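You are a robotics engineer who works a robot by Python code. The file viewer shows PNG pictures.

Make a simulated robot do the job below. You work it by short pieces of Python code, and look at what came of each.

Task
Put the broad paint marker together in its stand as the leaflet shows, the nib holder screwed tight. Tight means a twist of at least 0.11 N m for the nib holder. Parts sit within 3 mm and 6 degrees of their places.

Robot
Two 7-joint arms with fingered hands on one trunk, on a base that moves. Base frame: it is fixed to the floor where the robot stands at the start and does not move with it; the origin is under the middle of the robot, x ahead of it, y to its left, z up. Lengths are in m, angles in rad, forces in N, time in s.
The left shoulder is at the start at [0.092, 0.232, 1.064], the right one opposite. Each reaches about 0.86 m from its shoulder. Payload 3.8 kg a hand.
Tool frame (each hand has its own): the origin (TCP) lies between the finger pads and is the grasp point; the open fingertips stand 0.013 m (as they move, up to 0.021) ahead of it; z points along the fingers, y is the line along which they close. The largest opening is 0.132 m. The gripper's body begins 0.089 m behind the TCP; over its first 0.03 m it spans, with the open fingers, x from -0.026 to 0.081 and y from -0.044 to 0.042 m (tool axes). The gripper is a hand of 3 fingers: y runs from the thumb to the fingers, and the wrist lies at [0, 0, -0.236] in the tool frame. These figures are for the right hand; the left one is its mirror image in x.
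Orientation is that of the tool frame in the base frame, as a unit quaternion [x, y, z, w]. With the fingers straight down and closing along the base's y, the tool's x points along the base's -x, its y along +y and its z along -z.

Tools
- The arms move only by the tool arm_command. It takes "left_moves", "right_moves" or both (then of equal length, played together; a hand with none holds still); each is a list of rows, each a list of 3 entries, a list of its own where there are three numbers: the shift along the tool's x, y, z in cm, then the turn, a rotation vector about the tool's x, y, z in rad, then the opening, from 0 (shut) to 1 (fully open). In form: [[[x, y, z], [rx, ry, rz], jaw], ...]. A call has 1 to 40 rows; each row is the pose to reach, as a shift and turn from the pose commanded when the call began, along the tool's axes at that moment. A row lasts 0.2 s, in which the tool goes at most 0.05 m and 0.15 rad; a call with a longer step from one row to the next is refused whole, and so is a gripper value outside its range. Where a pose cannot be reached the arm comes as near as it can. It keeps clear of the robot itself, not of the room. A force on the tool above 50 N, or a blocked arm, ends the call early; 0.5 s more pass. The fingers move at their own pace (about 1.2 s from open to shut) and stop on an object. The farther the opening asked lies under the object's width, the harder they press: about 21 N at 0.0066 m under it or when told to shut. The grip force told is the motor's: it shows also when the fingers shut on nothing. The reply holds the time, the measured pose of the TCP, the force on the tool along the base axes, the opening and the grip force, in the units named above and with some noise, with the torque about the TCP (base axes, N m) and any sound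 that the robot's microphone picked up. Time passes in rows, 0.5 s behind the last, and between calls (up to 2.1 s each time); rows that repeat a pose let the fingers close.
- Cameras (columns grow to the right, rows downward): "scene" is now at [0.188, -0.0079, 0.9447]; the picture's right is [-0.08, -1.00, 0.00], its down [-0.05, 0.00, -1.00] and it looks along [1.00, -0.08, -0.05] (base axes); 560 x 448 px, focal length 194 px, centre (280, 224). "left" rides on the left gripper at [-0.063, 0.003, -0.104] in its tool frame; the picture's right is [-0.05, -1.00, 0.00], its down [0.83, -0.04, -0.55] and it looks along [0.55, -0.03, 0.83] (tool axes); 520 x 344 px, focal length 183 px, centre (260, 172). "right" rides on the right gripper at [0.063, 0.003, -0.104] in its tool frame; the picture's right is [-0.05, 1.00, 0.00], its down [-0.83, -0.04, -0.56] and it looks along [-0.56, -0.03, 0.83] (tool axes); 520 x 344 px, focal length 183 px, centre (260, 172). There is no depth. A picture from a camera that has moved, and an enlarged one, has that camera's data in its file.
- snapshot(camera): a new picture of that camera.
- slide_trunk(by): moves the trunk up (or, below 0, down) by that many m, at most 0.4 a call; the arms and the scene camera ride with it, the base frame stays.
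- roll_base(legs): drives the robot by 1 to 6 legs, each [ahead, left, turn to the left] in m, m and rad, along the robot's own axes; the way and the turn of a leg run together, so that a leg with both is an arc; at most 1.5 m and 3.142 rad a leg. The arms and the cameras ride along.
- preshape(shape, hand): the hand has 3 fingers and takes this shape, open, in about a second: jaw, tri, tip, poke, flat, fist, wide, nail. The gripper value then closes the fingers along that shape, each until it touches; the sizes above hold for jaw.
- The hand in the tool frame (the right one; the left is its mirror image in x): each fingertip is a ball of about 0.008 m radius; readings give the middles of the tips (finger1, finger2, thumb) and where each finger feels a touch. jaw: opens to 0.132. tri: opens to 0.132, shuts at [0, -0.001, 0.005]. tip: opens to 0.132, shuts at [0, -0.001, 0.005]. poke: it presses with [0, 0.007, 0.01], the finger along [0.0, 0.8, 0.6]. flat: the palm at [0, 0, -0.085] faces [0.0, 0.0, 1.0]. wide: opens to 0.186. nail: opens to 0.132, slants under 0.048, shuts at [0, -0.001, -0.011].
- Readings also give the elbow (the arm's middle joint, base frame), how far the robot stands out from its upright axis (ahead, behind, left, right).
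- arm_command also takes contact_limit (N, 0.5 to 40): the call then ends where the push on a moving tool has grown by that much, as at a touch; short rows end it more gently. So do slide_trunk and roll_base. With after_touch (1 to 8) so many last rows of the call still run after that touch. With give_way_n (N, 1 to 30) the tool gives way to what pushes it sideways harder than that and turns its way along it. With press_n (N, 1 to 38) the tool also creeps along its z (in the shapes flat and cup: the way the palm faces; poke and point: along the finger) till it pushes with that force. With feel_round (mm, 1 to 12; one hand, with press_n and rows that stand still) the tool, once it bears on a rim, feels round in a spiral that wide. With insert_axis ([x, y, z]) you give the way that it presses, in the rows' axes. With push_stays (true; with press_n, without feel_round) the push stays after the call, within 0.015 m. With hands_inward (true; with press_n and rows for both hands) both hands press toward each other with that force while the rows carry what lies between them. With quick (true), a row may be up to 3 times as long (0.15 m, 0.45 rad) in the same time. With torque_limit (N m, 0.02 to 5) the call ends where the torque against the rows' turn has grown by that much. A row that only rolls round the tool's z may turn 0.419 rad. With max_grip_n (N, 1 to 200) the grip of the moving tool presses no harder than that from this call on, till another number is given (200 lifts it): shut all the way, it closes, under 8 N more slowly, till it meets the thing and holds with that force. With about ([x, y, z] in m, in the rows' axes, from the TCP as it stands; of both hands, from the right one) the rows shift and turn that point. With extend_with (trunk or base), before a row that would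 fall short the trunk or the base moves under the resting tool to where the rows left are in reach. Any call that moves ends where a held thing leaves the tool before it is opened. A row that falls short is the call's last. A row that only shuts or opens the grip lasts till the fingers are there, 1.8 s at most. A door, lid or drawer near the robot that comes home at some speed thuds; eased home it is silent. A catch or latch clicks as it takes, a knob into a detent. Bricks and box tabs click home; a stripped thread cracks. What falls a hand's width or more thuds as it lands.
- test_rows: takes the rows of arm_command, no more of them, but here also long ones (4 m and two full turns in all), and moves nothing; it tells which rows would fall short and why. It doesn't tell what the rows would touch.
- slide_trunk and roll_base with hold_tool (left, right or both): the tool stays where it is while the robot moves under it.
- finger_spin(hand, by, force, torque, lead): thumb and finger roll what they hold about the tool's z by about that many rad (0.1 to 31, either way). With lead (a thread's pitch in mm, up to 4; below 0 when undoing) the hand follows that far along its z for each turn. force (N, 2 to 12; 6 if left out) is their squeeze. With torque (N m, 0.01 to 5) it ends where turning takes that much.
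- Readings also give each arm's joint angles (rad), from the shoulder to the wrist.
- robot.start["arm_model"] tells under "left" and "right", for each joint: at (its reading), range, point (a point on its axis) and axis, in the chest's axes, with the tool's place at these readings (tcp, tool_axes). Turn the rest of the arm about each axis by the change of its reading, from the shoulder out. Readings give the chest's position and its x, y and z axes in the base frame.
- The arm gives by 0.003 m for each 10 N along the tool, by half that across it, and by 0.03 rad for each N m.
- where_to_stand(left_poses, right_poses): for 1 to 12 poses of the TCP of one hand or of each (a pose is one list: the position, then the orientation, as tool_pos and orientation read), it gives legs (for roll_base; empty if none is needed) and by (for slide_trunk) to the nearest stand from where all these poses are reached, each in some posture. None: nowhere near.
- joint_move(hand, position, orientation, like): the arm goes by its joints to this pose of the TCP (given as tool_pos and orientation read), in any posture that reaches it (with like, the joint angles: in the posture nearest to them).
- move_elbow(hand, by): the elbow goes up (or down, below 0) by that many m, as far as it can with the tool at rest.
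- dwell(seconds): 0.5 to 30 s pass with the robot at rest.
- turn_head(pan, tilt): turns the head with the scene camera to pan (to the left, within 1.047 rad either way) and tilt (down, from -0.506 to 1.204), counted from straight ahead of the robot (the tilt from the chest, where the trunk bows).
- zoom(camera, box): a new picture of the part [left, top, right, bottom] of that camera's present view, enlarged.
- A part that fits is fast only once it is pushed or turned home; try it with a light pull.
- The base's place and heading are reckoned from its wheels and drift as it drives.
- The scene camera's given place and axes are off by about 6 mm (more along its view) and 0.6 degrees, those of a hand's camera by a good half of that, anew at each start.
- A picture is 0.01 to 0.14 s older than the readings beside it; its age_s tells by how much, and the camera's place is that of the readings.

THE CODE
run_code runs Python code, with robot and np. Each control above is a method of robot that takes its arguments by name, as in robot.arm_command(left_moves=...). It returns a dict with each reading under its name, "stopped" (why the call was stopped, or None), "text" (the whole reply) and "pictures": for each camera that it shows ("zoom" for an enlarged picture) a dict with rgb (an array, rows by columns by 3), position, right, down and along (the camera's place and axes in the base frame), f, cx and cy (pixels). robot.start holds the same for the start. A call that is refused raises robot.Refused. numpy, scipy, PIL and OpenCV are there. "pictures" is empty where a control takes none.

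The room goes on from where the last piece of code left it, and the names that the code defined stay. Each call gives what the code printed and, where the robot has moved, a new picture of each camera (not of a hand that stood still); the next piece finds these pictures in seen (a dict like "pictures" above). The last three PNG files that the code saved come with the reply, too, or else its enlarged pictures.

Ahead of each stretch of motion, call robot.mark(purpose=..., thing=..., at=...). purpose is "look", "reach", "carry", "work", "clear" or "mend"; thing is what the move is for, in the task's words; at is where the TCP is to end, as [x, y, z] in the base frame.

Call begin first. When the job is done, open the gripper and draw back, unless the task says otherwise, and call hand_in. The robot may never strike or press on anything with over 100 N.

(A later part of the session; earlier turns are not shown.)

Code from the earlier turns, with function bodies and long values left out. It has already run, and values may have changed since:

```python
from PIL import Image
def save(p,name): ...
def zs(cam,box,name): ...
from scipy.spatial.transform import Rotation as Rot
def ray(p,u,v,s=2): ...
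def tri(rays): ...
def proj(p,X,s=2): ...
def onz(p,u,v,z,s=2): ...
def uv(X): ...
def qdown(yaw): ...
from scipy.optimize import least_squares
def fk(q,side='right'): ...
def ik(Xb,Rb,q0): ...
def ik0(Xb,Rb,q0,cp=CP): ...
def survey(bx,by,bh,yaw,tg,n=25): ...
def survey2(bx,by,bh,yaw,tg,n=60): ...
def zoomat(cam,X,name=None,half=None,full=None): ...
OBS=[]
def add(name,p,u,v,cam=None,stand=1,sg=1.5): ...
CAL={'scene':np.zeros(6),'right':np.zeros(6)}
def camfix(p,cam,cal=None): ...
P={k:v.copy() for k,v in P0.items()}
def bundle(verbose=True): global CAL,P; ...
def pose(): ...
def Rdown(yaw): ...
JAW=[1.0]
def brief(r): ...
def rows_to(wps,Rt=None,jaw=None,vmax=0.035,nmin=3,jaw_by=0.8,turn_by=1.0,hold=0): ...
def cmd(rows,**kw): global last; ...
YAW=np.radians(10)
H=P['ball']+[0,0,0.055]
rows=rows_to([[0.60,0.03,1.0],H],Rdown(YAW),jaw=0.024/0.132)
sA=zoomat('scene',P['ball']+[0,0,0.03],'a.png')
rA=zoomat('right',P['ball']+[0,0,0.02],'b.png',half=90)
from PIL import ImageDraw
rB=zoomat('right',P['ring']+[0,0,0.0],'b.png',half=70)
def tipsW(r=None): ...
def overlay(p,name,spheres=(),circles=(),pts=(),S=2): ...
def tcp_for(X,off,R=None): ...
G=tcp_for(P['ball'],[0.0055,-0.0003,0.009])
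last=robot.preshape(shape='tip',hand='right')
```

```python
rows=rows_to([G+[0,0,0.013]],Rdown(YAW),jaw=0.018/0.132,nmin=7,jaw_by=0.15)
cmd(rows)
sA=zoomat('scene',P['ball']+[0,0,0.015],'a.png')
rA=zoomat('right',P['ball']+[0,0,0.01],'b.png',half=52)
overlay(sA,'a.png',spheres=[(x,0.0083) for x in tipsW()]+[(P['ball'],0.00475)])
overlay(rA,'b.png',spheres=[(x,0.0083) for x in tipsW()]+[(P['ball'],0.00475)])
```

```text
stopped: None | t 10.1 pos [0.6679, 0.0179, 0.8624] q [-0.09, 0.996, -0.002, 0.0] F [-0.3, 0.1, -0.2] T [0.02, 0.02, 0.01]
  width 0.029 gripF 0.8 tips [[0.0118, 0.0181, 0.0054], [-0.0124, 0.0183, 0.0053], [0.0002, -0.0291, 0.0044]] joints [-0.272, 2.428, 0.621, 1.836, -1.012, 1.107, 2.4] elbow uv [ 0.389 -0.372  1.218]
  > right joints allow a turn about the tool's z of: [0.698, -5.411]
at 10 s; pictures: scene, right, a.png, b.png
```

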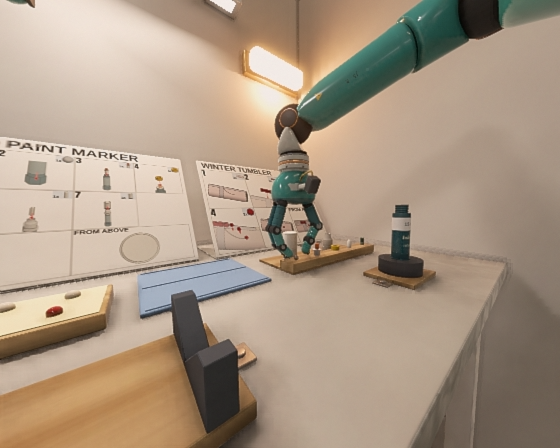

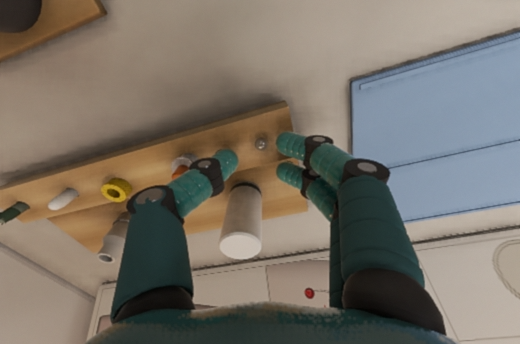

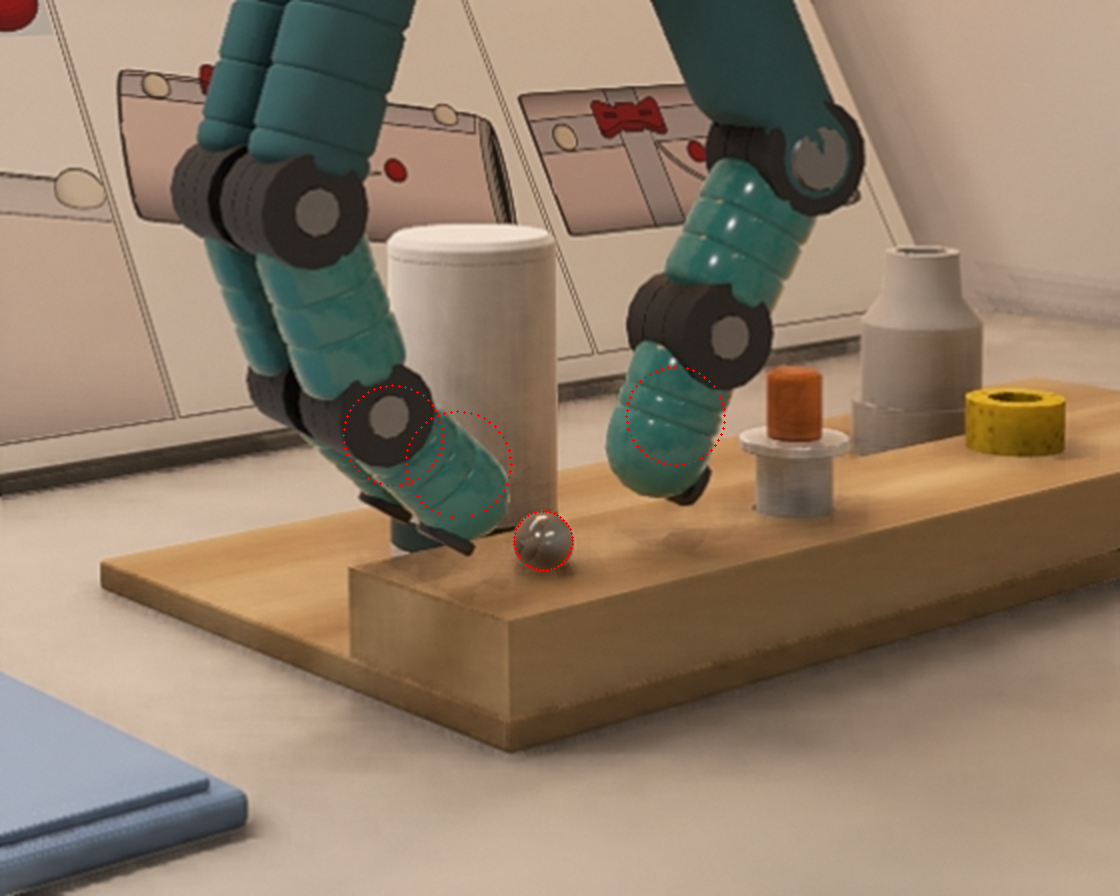

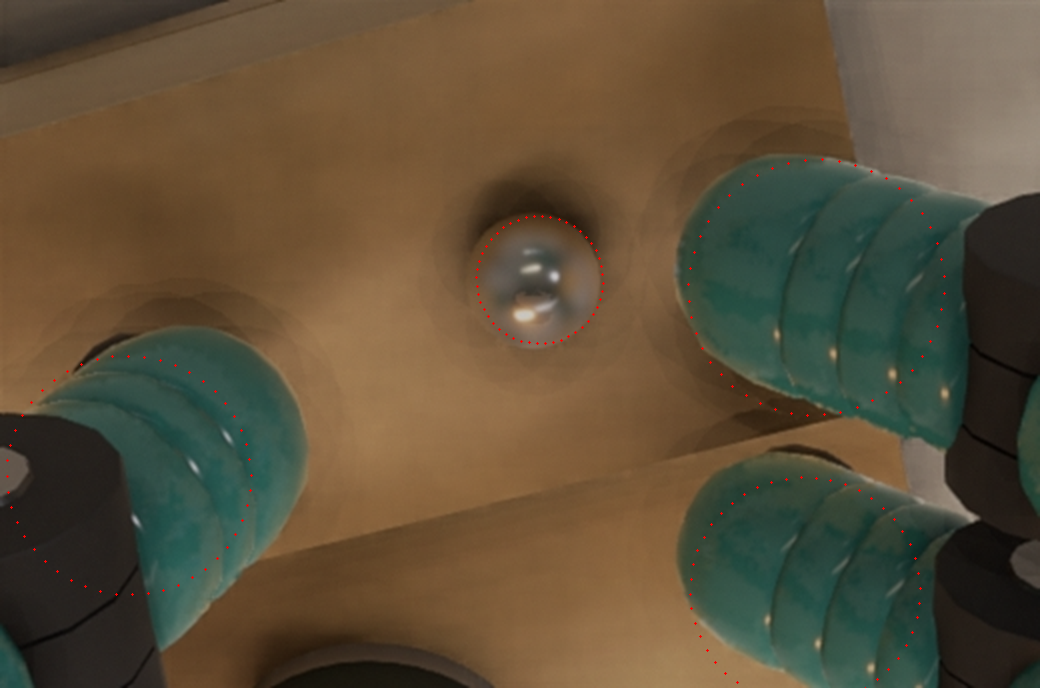

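```python
last=robot.dwell(seconds=0.5);brief(last)
sA=zoomat('scene',P['ball']+[0,0,0.015],'a.png')
rA=zoomat('right',P['ball']+[0,0,0.01],'b.png',half=52)
overlay(sA,'a.png',spheres=[(x,0.0083) for x in tipsW()]+[(P['ball'],0.00475)])
overlay(rA,'b.png',spheres=[(x,0.0083) for x in tipsW()]+[(P['ball'],0.00475)])
print(sA['position'],sA['along'],rA['position'],rA['along'])
```

```text
stopped: None | t 10.7 pos [0.6676, 0.0178, 0.8627] q [-0.09, 0.996, 0.0, -0.001] F [0.2, 0.0, 0.4] T [0.05, 0.02, 0.0]
  width 0.0192 gripF 0.0 tips [[0.012, 0.014, 0.0033], [-0.0127, 0.0144, 0.0042], [0.0003, -0.0179, 0.0029]] joints [-0.271, 2.426, 0.623, 1.836, -1.012, 1.107, 2.398] elbow uv [ 0.389 -0.372  1.217]
  > right_mean force: [0.15, 0.12, -0.06]
[0.2941 0.1379 0.9401] [ 0.9708 -0.2259 -0.0807] [0.6037 0.009  0.967 ] [ 0.5508  0.0708 -0.8316]
at 11 s; pictures: scene, right, a.png, b.png
```

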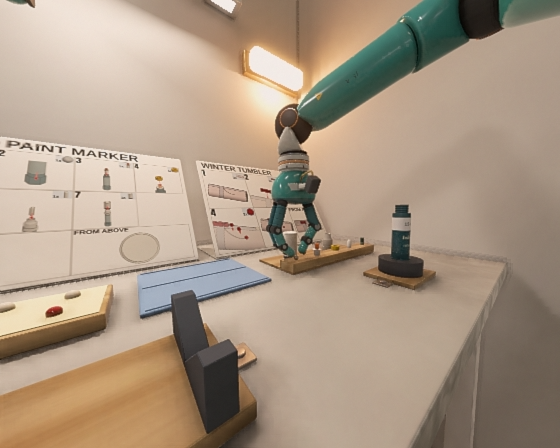

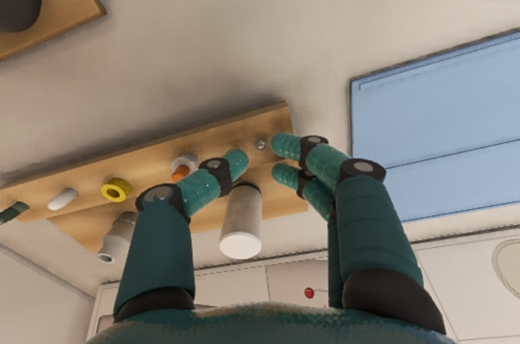

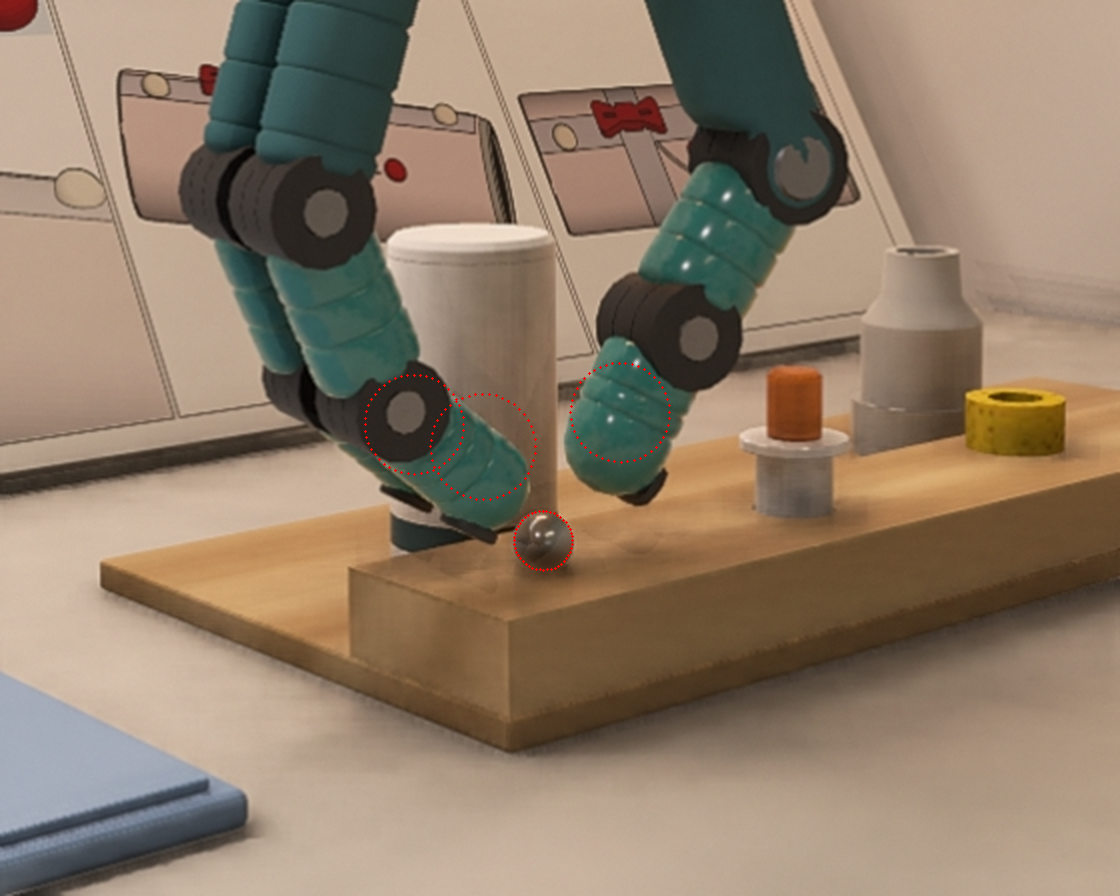

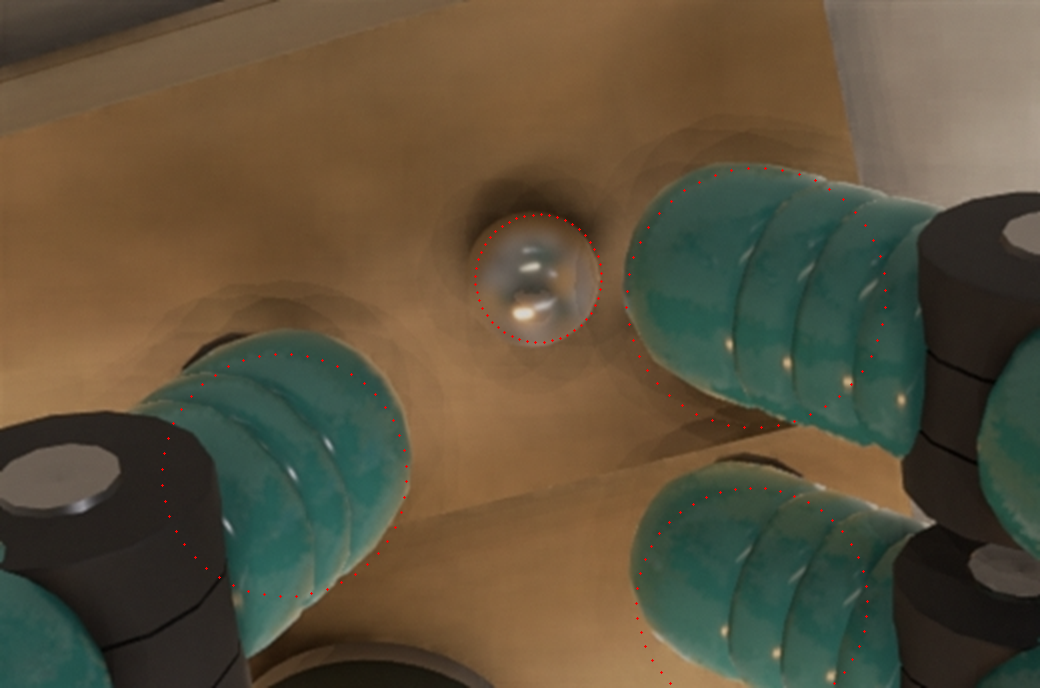

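```python
import cv2
def fit_circle(p,u,v,rad,a0,a1,S=2,band=7,chan=None):
    # refine a circle's edge between angles a0..a1 (deg, image axes); coordinates at scale S
    im=cv2.GaussianBlur(cv2.resize(p['rgb'],None,fx=S,fy=S,interpolation=cv2.INTER_CUBIC).astype(np.float32),(0,0),1.2)
    from scipy.ndimage import map_coordinates as mc
    for it in range(3):
        E=[]
        for a_ in np.radians(np.linspace(a0,a1,40)):
            rr=np.arange(rad-band,rad+band,0.25)
            pr=np.stack([mc(im[...,k],[v+rr*np.sin(a_)-.5,u+rr*np.cos(a_)-.5],order=1) for k in range(3)],1)
            g=np.linalg.norm(np.gradient(pr,axis=0),axis=1);k=g.argmax()
            E.append([u+rr[k]*np.cos(a_),v+rr[k]*np.sin(a_)])
        E=np.array(E)
        s=least_squares(lambda x:np.hypot(E[:,0]-x[0],E[:,1]-x[1])-x[2],[u,v,rad],loss='soft_l1',f_scale=0.5);u,v,rad=s.x
    return np.round([u,v,rad],1)
ft={'thumb':fit_circle(rA,292,449,118,-100,30),'f1':fit_circle(rA,744,281,119,130,265),'f2':fit_circle(rA,740,571,109,130,265),'ball':fit_circle(rA,533,280,67,0,360)}
fs={'thumb':fit_circle(sA,616,443,50,90,200),'f1':fit_circle(sA,478,479,51,-30,70),'ball':fit_circle(sA,543.5,541,29,0,360,band=4)}
print(ft,fs)
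p0,R0=pose()
def toT(X): p0,R0=pose(); return R0.inv().apply(np.array(X)-p0)
def rayc(p,u,v,s=2): return ray(camfix(p,p['cam']),u,v,s)
for k,xx in [('thumb',0),('f1',0.012),('f2',-0.012)]:
    o,d_=rayc(rA,*ft[k][:2]);o=toT(o);d_=R0.inv().apply(d_);X=o+d_*(xx-o[0])/d_[0]
    print(k,X,'r',ft[k][2]/2/rA['f']*((p0+R0.apply(X)-rA['position'])@rA['along']))
for k in fs:
    X,e_=tri([rayc(rA,*ft[k][:2]),rayc(sA,*fs[k][:2])]);print(k,'tri',toT(X),e_,'r',fs[k][2]/2/sA['f']*((X-sA['position'])@sA['along']),ft[k][2]/2/rA['f']*((X-rA['position'])@rA['along']))
```

```text
{'thumb': array([280.1, 458.8, 129.9]), 'f1': array([742.8, 280.1, 118.9]), 'f2': array([732.7, 563.6, 101.8]), 'ball': array([531.9, 279.5,  67.4])} {'thumb': array([617.6, 442.8,  52.9]), 'f1': array([464.6, 486.1,  63.3]), 'ball': array([543.4, 541.3,  29.6])}
thumb [ 0.     -0.0186  0.0057] r 0.009102540864882071
f1 [0.012  0.0135 0.0062] r 0.007861704094486182
f2 [-0.012   0.0134  0.0083] r 0.007572399909437128
thumb tri [-0.0019 -0.0189  0.0086] [0.0003, 0.0003] r 0.009193484349243936 0.009347900604486791
f1 tri [0.0093 0.0148 0.0105] [0.0011, 0.0011] r 0.010365374214343252 0.008188385755051158
ball tri [ 0.0052 -0.0006  0.0219] [0.0002, 0.0002] r 0.004983256366577699 0.0050921523770046185
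at 11 s; pictures: none, as the robot has not moved
```

```python
add('ball',rA,*ft['ball'][:2],sg=1.0);add('ball',sA,*fs['ball'][:2],sg=1.0)
KEEP={'thumbA':(rA,ft['thumb'],sA,fs['thumb'],pose())}
j=JAW[0]
cmd([[[0.14,0.05,0.3],[0,0,0],j],[[0.16,0.05,0.55],[0,0,0],j],[[0.16,0.05,0.7],[0,0,0],j],[[0.16,0.05,0.85],[0,0,0],j],[[0.16,0.05,1.0],[0,0,0],j],[[0.16,0.05,1.1],[0,0,0],j]],contact_limit=2)
sA=zoomat('scene',P['ball']+[0,0,0.015],'a.png')
rA=zoomat('right',P['ball']+[0,0,0.0],'b.png',half=52)
```

```text
stopped: stopped in row 4 (right hand): the force on the tool changed by as much as was asked; the commanded pose now lies on the row's line, as far along as the tool got | t 12.0 pos [0.6658, 0.0176, 0.8557] q [-0.09, 0.996, 0.0, -0.001] F [0.5, -1.1, 1.2] T [-0.01, 0.0, 0.03]
  width 0.0175 gripF 0.0 tips [[0.0119, 0.0166, 0.0051], [-0.0122, 0.0165, 0.0045], [0.0, -0.0186, 0.0043]] joints [-0.279, 2.428, 0.616, 1.847, -1.019, 1.089, 2.405] elbow uv [ 0.389 -0.372  1.217]
  > right_touch: [-, -, [-0.0007, -0.0201, 0.0145]]
  > right joints allow a turn about the tool's z of: [0.698, -5.411]
  > stopped in row 4 (right hand): the force on the tool changed by as much as was asked; the commanded pose now lies on the row's line, as far along as the tool got
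at 12 s; pictures: scene, right, a.png, b.png
```

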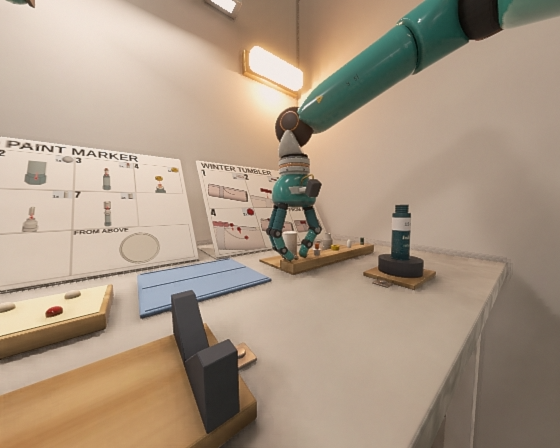

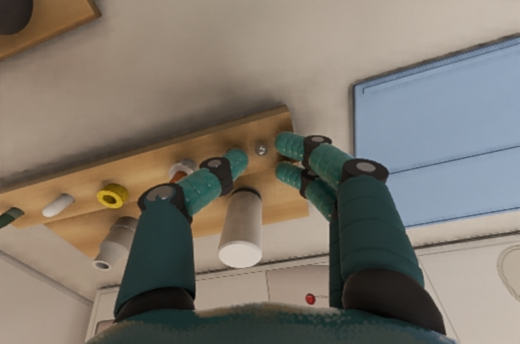

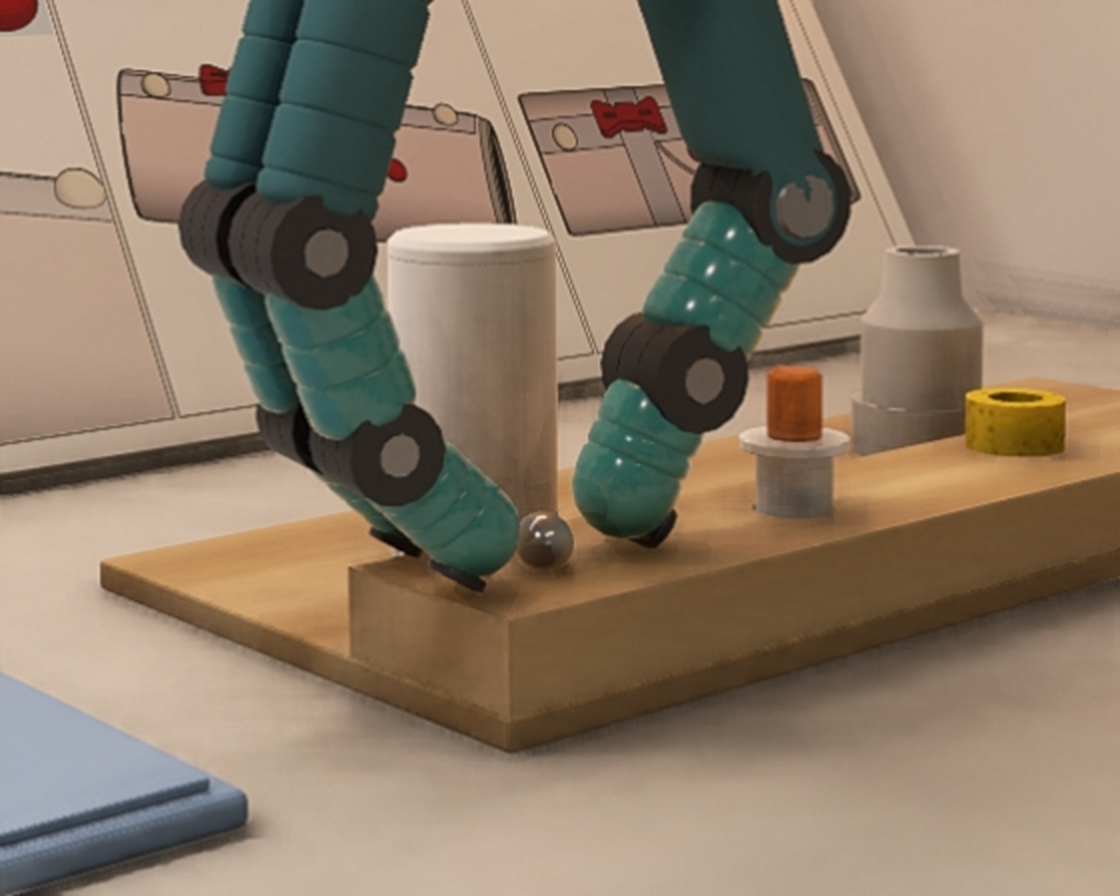

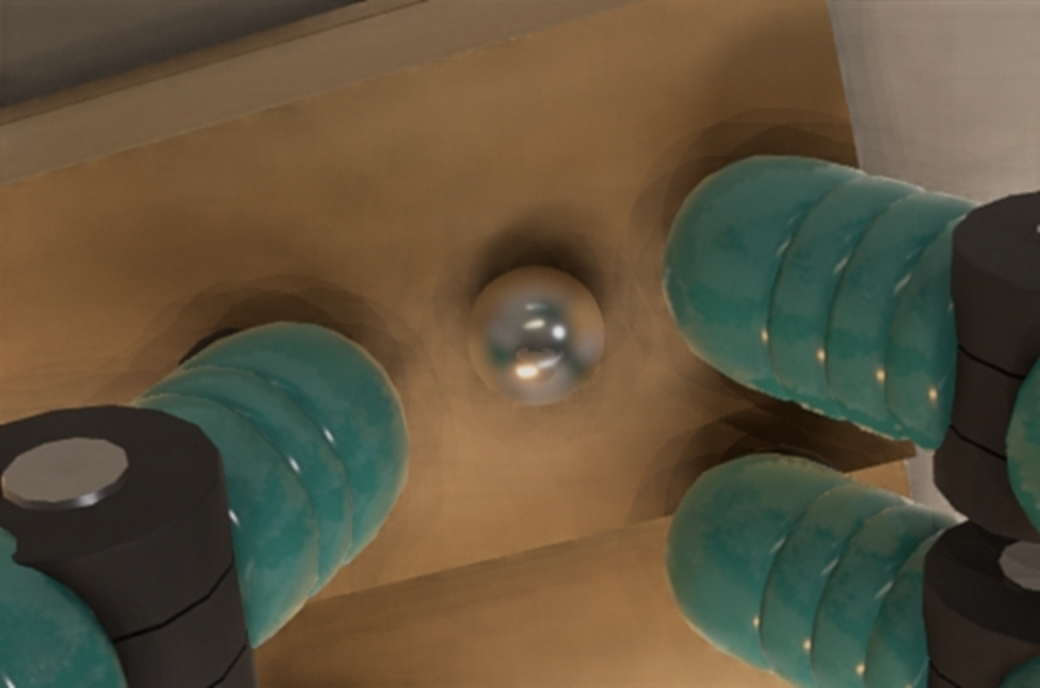

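```python
KEEP['touchball']=(rA,sA,pose(),last['right_fingertips'])
cmd([[[0,0,0],[0,0,0],0.0]],max_grip_n=4)
sA=zoomat('scene',P['ball']+[0,0,0.015],'a.png')
rA=zoomat('right',P['ball']+[0,0,0.0],'b.png',half=52)
```

```text
stopped: None | t 13.5 pos [0.6657, 0.0167, 0.8574] q [-0.09, 0.996, 0.0, -0.001] F [0.9, -1.6, 2.2] T [-0.02, -0.01, -0.01]
  width 0.0001 gripF 3.5 tips [[0.012, 0.0081, 0.0061], [-0.0125, 0.004, 0.0043], [-0.0003, -0.0081, 0.0044]] joints [-0.278, 2.426, 0.616, 1.845, -1.019, 1.091, 2.403] elbow uv [ 0.389 -0.372  1.217]
  > right_mean force: [0.17, -0.78, 1.21]
  > right_touch: [[0.0087, 0.0039, 0.009], -, [0.002, -0.003, 0.008]]
  > right joints allow a turn about the tool's z of: [0.698, -5.411]
at 13 s; pictures: scene, right, a.png, b.png
```

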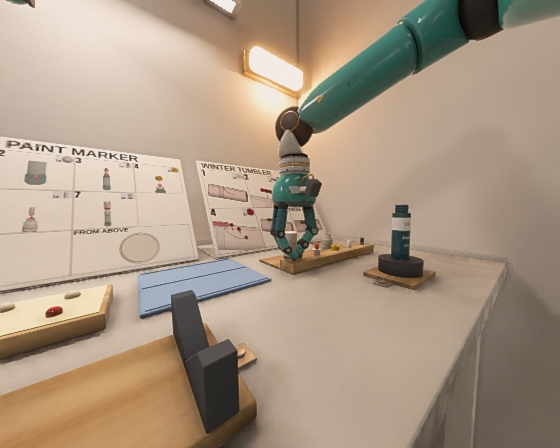

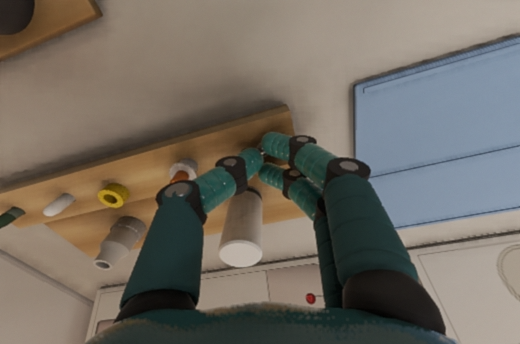

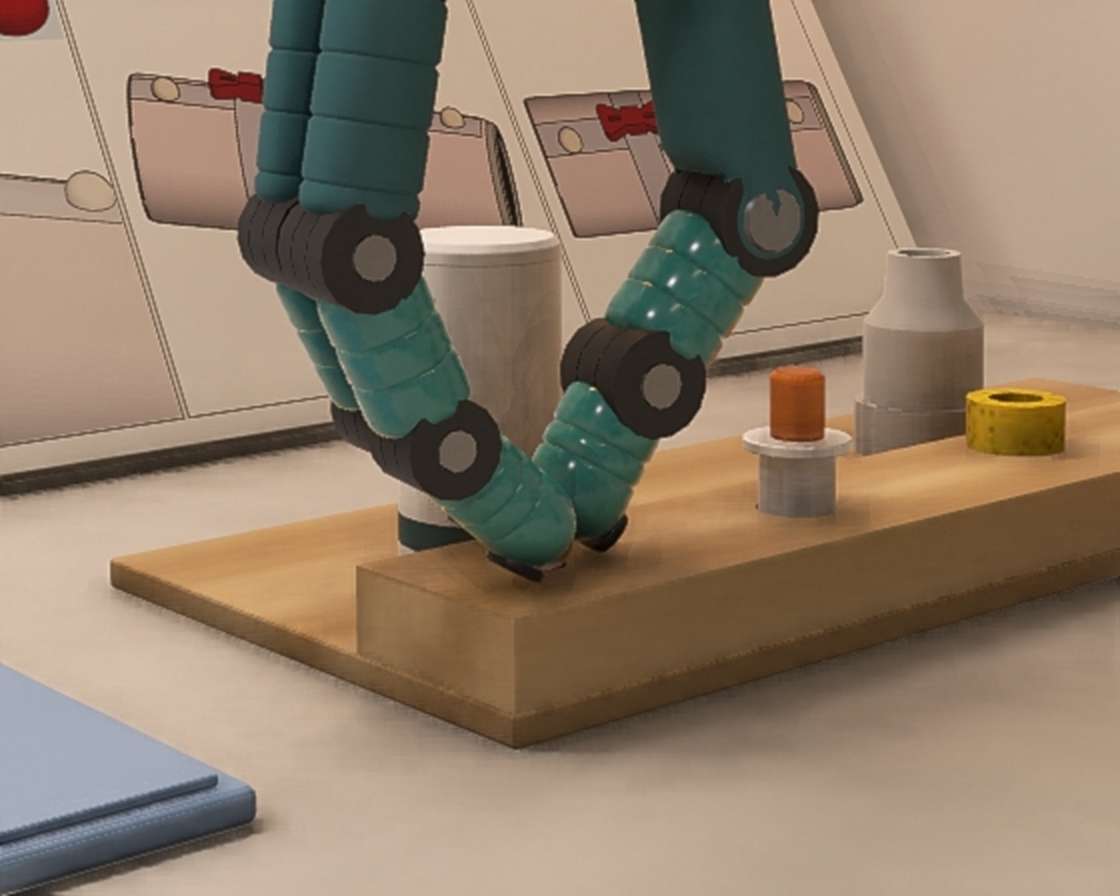

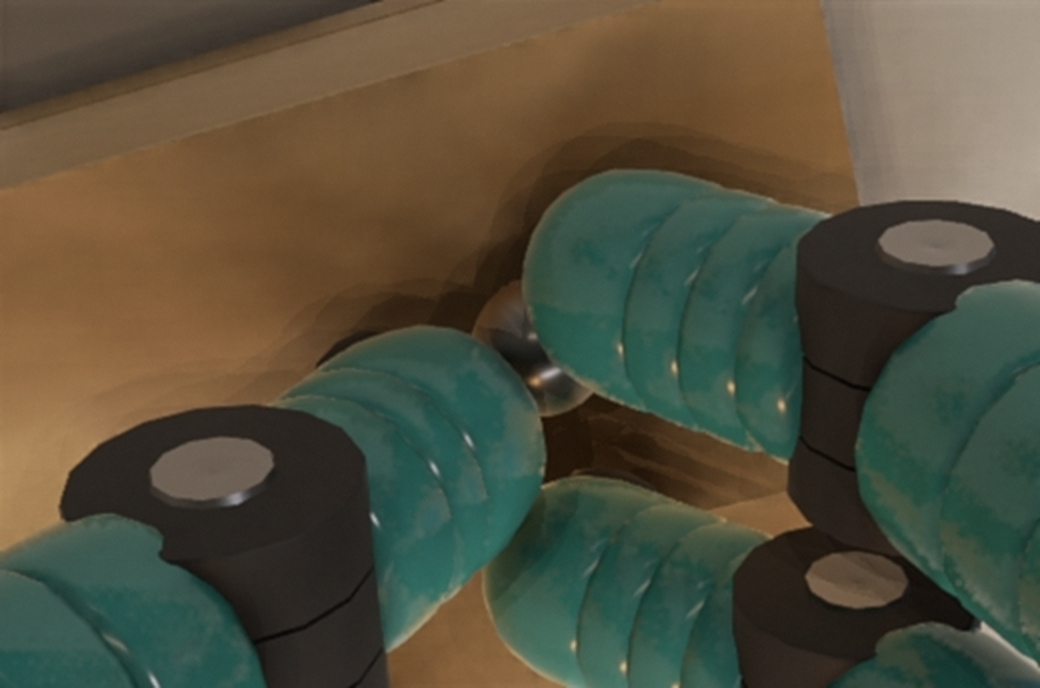

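```python
robot.mark(purpose='carry',thing='mixing ball of the paint marker',at=[0.586,-0.149,0.975])
cmd([[[0,0,-0.3],[0,0,0],0.0],[[0,0,-0.8],[0,0,0],0.0],[[0,0,-1.4],[0,0,0],0.0]])
sA=zoomat('scene',P['ball']+[0,0,0.015],'a.png')
rA=zoomat('right',pose()[0]+[-0.005,0,-0.01],'b.png',half=52)
```

```text
stopped: None | t 14.6 pos [0.6656, 0.0161, 0.87] q [-0.09, 0.996, 0.001, 0.0] F [-0.5, 0.2, -0.2] T [-0.03, -0.01, 0.0]
  width 0.0001 gripF 4.2 tips [[0.0118, 0.0046, 0.005], [-0.0123, 0.0037, 0.0052], [0.0003, -0.0061, 0.0032]] joints [-0.243, 2.416, 0.618, 1.841, -1.005, 1.127, 2.398] elbow uv [ 0.386 -0.377  1.22 ]
  > right joints allow a turn about the tool's z of: [0.698, -5.411]
at 15 s; pictures: scene, right, a.png, b.png
```

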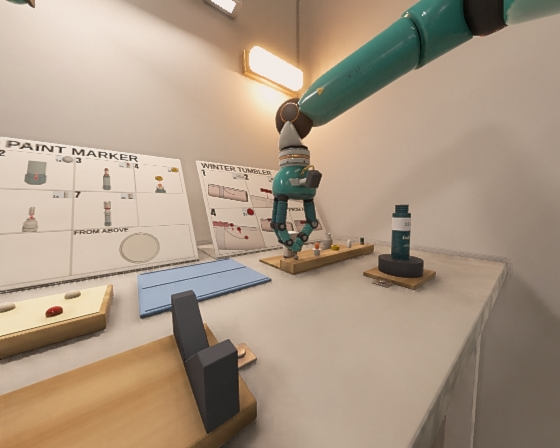

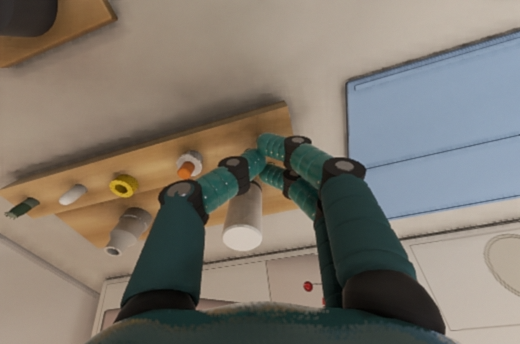

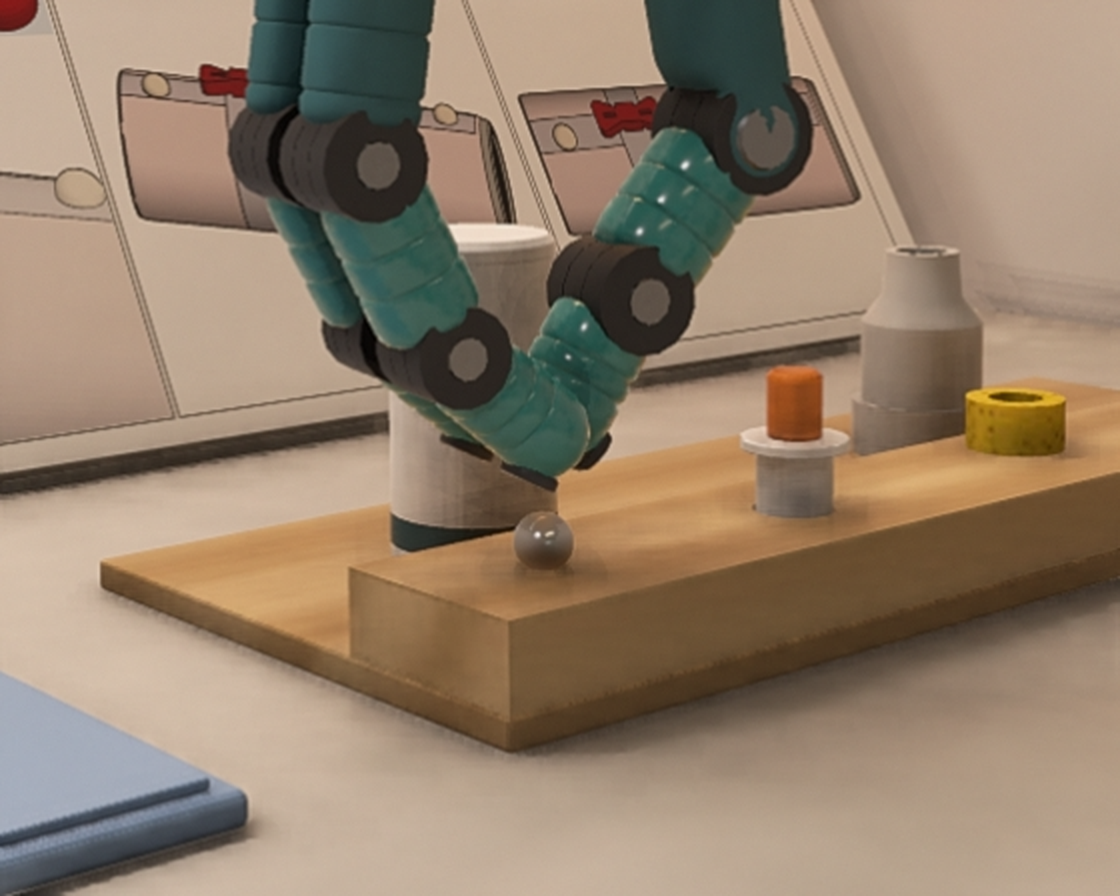

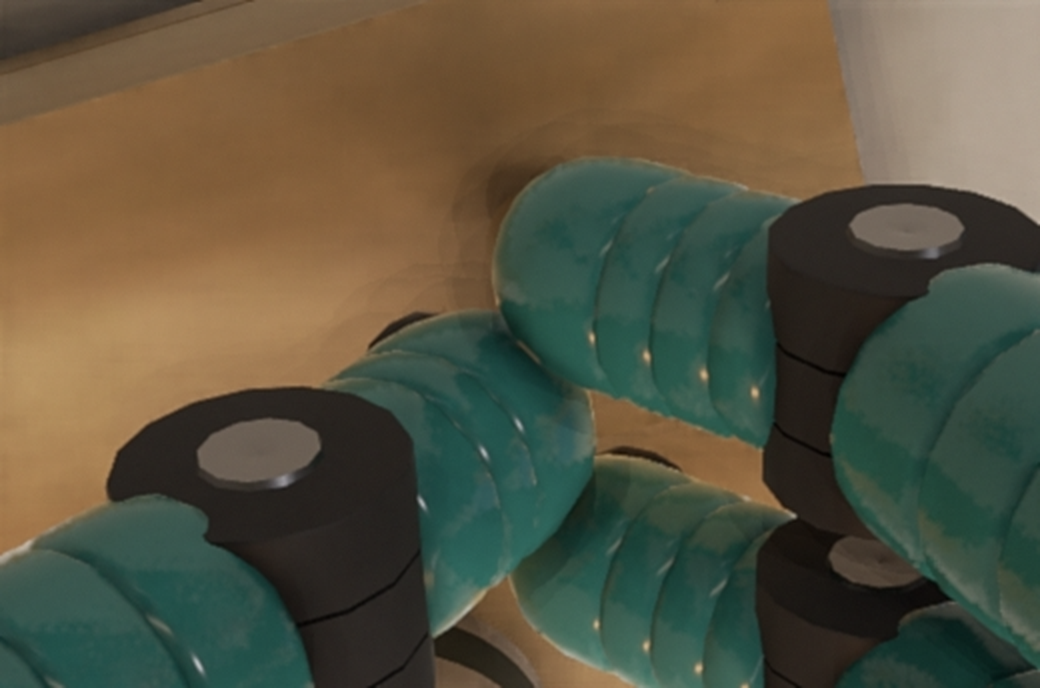

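```python
YB=np.radians(-8)
robot.mark(purpose='mend',thing='mixing ball of the paint marker',at=[0.667,0.016,0.840])
cmd(rows_to([[0.666,0.016,0.893]],Rdown(YB),jaw=0.3,nmin=4))
last=robot.preshape(shape='nail',hand='right');JAW[0]=1.0;brief(last)
rA=zoomat('right',P['ball']+[0.01,-0.03,0.0],'b.png',half=80)
sA=zoomat('scene',P['ball']+[0,0,0.015],'a.png')
```

```text
stopped: None | t 15.9 pos [0.6662, 0.0142, 0.8934] q [0.072, 0.997, 0.0, -0.001] F [-0.5, -1.0, -0.2] T [0.0, -0.03, 0.01]
  width 0.0379 gripF 0.1 tips [[0.0112, 0.0277, 0.0055], [-0.0113, 0.0267, 0.0047], [-0.0009, -0.0279, 0.004]] joints [-0.154, 2.433, 0.565, 1.826, -0.948, 1.168, 2.688] elbow uv [ 0.378 -0.368  1.232]
  > right joints allow a turn about the tool's z of: [0.349, -5.76]
stopped: None | t 16.8 pos [0.6661, 0.0142, 0.8932] q [0.071, 0.997, -0.002, -0.001] F [0.0, 0.4, 0.3] T [-0.02, 0.04, 0.06]
  width 0.1233 gripF 0.0 tips [[0.0118, 0.0714, 0.0063], [-0.0121, 0.0709, 0.0065], [-0.0003, -0.0746, 0.005]] joints [-0.154, 2.431, 0.565, 1.826, -0.948, 1.168, 2.686] elbow uv [ 0.378 -0.368  1.232]
at 17 s; pictures: scene, right, b.png, a.png
```

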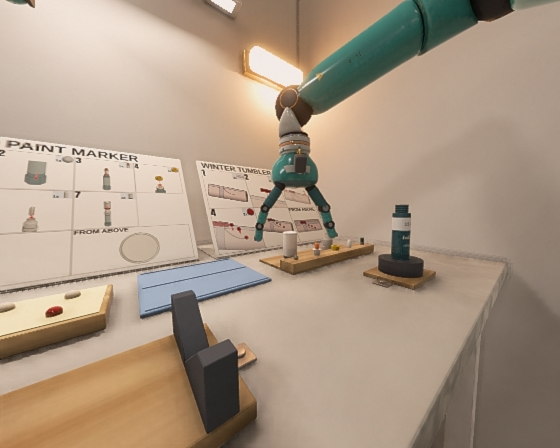

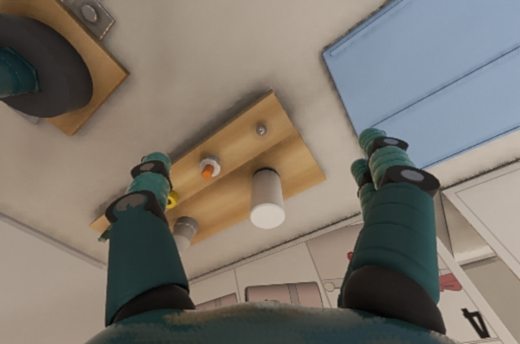

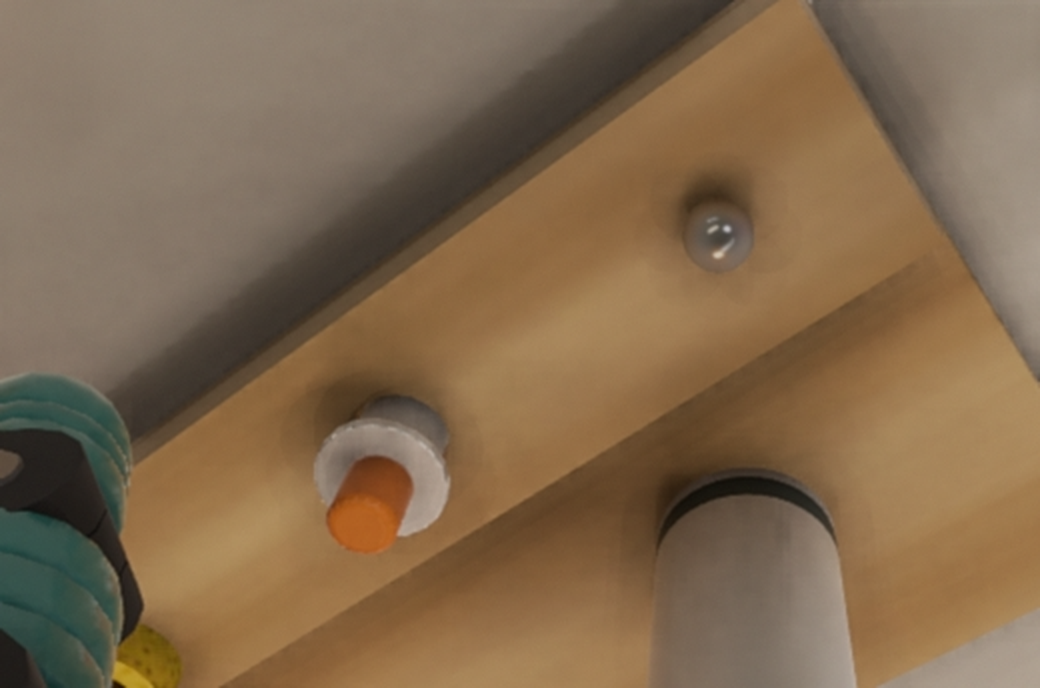

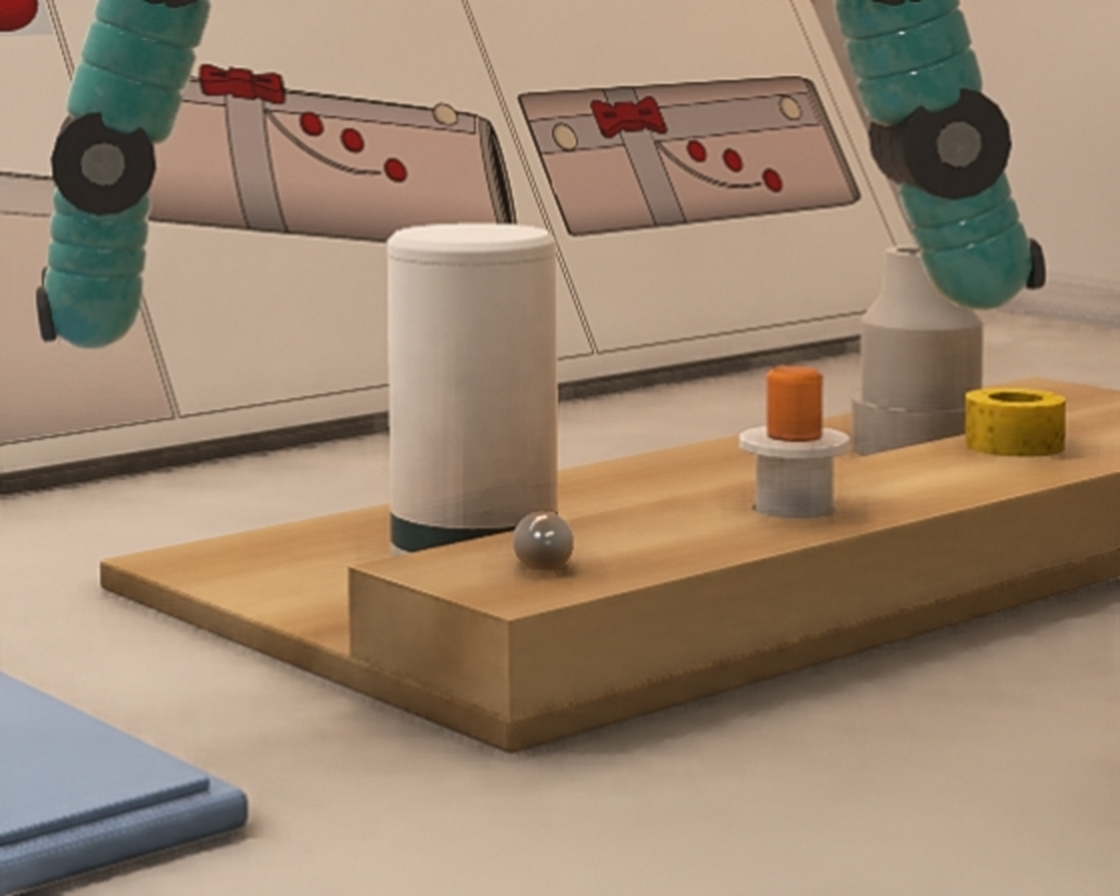

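```python
PRI=[]  # (name, X, R(axes), sigmas)
def bundle(verbose=True):
    global CAL,P
    names=sorted({o[0] for o in OBS})
    views=sorted({(o[4],)+tuple(np.round(o[1]['position'],4)) for o in OBS})
    vi={v:i for i,v in enumerate(views)}
    for n in names:
        if n not in P: P[n]=tri([rayc(dict(o[1],cam=o[4]),o[2],o[3]) for o in OBS if o[0]==n])[0]
    x0=np.r_[CAL['scene'],CAL['right'],0,0,0,np.concatenate([P[n] for n in names]),np.zeros(6*len(views))]
    nP=3*len(names)
    ni={n:i for i,n in enumerate(names)}
    Bs=[];
    for o in OBS:
        p=o[1];B=np.c_[p['right'],p['down'],p['along']];U,_,Vt=np.linalg.svd(B);Bs.append(U@Vt)
    Bs=np.array(Bs);Os=np.array([o[1]['position'] for o in OBS]);I=np.array([ni[o[0]] for o in OBS])
    V=np.array([vi[(o[4],)+tuple(np.round(o[1]['position'],4))] for o in OBS]);isr=np.array([o[4]=='right' for o in OBS]);st0=np.array([o[5]==0 for o in OBS])
    F=np.array([o[1]['f'] for o in OBS]);CC=np.array([[o[1]['cx'],o[1]['cy']] for o in OBS]);UV=np.array([[o[2],o[3]] for o in OBS],float);SG=np.array([o[6] for o in OBS])
    def res(x,det=False):
        dr=x[12:15];pts=x[15:15+nP].reshape(-1,3);vn=x[15+nP:].reshape(-1,6)
        X=pts[I].copy();X[st0]=Rot.from_euler('z',dr[2]).apply(X[st0])+[dr[0],dr[1],0]
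        c=np.where(isr[:,None],x[6:12],x[:6])+vn[V]
        q=Rot.from_rotvec(c[:,3:]).inv().apply(np.einsum('nji,nj->ni',Bs,X-Os)-c[:,:3])
        e=(q[:,:2]/q[:,2:]*F[:,None]+CC)*2-UV
        if det: return [(o[0],o[4],o[5],ee.round(1)) for o,ee in zip(OBS,e)]
        out=[(e/SG[:,None]).ravel(),x[:6]/[.004,.004,.006,.007,.007,.007],x[6:12]/[.0025,.0025,.003,.004,.004,.004],dr/[.01,.01,.02],(vn/[.0003,.0003,.0003,.0008,.0008,.0008]).ravel()]
        for n,X_,R_,sg in PRI: out.append(R_.inv().apply(pts[ni[n]]-X_)/sg)
        return np.concatenate(out)
    s=least_squares(res,x0,x_scale=1e-3)
    x=s.x;CAL={'scene':x[:6],'right':x[6:12]}
    C=np.linalg.inv(s.jac.T@s.jac);sd=np.sqrt(np.diag(C))
    for i,n in enumerate(names):
        P[n]=x[15+3*i:18+3*i]
        if verbose: print(n,P[n],(sd[15+3*i:18+3*i]*1000).round(1))
    if verbose:
        print('scene',x[:6],'right',x[6:12],'sd',sd[6:12],'drift',x[12:15],'chi2',2*s.cost,len(s.fun)-len(x))
        print([d for d in res(x,True) if np.abs(d[3]).max()>3])
        for n,X_,R_,sg in PRI: print('prior',n,R_.inv().apply(P[n]-X_)*np.where(np.array(sg)<0.1,1,0))
add('ball',rA,*fit_circle(rA,718,236,35,0,360,band=4)[:2],sg=1.0);add('valve',rA,361,524,sg=2.5)
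PRI.append(('rackcorner',np.array([0,0,0.8412]),Rot.identity(),[10,10,0.0006]))
oh=[o for o in OBS if o[2]==529.5][0][1];os_=[o for o in OBS if o[2]==538.5][0][1]
add('th0',oh,348,531,sg=3);add('th0',os_,648,227,sg=2.5)
R_=Rot.from_quat([-0.085,0.996,0,0]);PRI.append(('th0',np.array([0.6576,0.0173,0.8979])+R_.apply([0,-0.0218,-0.0124]),R_,[0.0004,0.0015,0.0015]))
rr,ff,ss_,fs_,(pp,RR)=KEEP['thumbA']
add('th1',rr,286,454,sg=4);add('th1',ss_,617,443,sg=2.5)
PRI.append(('th1',pp+RR.apply([0,-0.0179,0.0029]),RR,[0.0004,0.0015,0.002]))
rr,ss_,(pp,RR),tp=KEEP['touchball']
add('ball',rr,*fit_circle(rr,537,335,69,0,360)[:2],sg=1.0)
add('th2',rr,285,443,sg=4);add('th2',ss_,625,485,sg=2.5)
PRI.append(('th2',pp+RR.apply([0,-0.0186,0.0043]),RR,[0.0004,0.0015,0.0015]))
bundle()
```

```text
ball [0.6614 0.016  0.8449] [0.4 0.7 0.5]
barrel [ 0.5812 -0.1506  0.946 ] [0.7 0.8 0.8]
cap [0.7257 0.0093 0.8874] [0.8 0.8 0.6]
holder [ 0.7852 -0.1151  0.8718] [1.1 1.  0.9]
nib [ 0.7337 -0.1486  0.8609] [0.8 0.9 0.9]
rackcorner [0.6327 0.0309 0.8409] [0.4 0.7 0.5]
ring [ 0.7207 -0.1025  0.8509] [0.7 0.8 0.8]
screwL [ 0.5559 -0.0934  0.8253] [1.  0.9 0.8]
screwR [ 0.6062 -0.2076  0.8252] [1.2 0.9 1. ]
th0 [ 0.6614 -0.0035  0.9116] [0.4 0.7 0.6]
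th1 [ 0.6709 -0.0003  0.8584] [0.4 0.7 0.7]
th2 [ 0.6691 -0.001   0.8513] [0.4 0.7 0.7]
valve [ 0.685  -0.0387  0.8658] [0.5 0.7 0.6]
scene [ 0.0031 -0.0035  0.0085 -0.0005  0.0038  0.0141] right [-0.0011  0.0016 -0.0032  0.0006 -0.0028 -0.0079] sd [0.0007 0.0005 0.0009 0.0014 0.0013 0.0025] drift [ 0.0023 -0.0027  0.0109] chi2 34.20856152916721 85
[]
prior rackcorner [ 0.      0.     -0.0003]
prior th0 [-0.0002  0.0006 -0.0013]
prior th1 [-0.     -0.0005  0.0014]
prior th2 [ 0.0001 -0.0003  0.0001]
at 17 s; pictures: none, as the robot has not moved
```

```python
G=tcp_for(P['ball'],[0.0057,-0.0005,0],Rdown(YB));G[2]=0.8455
robot.mark(purpose='mend',thing='mixing ball of the paint marker',at=[float(x) for x in G])
rows=rows_to([G],Rdown(YB),jaw=0.02/0.132,nmin=10,jaw_by=0.1)
cmd(rows)
print(toT(P['ball']))
sA=zoomat('scene',P['ball']+[0,0,0.015],'a.png')
rA=zoomat('right',P['ball']+[0,0,0.0],'b.png',half=52)
overlay(sA,'a.png',spheres=[(x,0.0083) for x in tipsW()]+[(P['ball'],0.005)])
overlay(rA,'b.png',spheres=[(x,0.0083) for x in tipsW()]+[(P['ball'],0.005)])
```

```text
stopped: None | t 19.3 pos [0.6675, 0.016, 0.8465] q [0.071, 0.997, -0.002, -0.001] F [-0.2, -1.0, -0.1] T [0.0, 0.0, 0.02]
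  width 0.0219 gripF 1.6 tips [[0.0122, 0.0176, -0.0115], [-0.0115, 0.018, -0.0112], [-0.0001, -0.02, -0.0119]] joints [-0.279, 2.457, 0.572, 1.843, -1.0, 1.042, 2.712] elbow uv [ 0.397 -0.367  1.217]
  > right joints allow a turn about the tool's z of: [0.349, -5.76]
[ 0.006  -0.0009  0.0016]
at 19 s; pictures: scene, right, a.png, b.png
```

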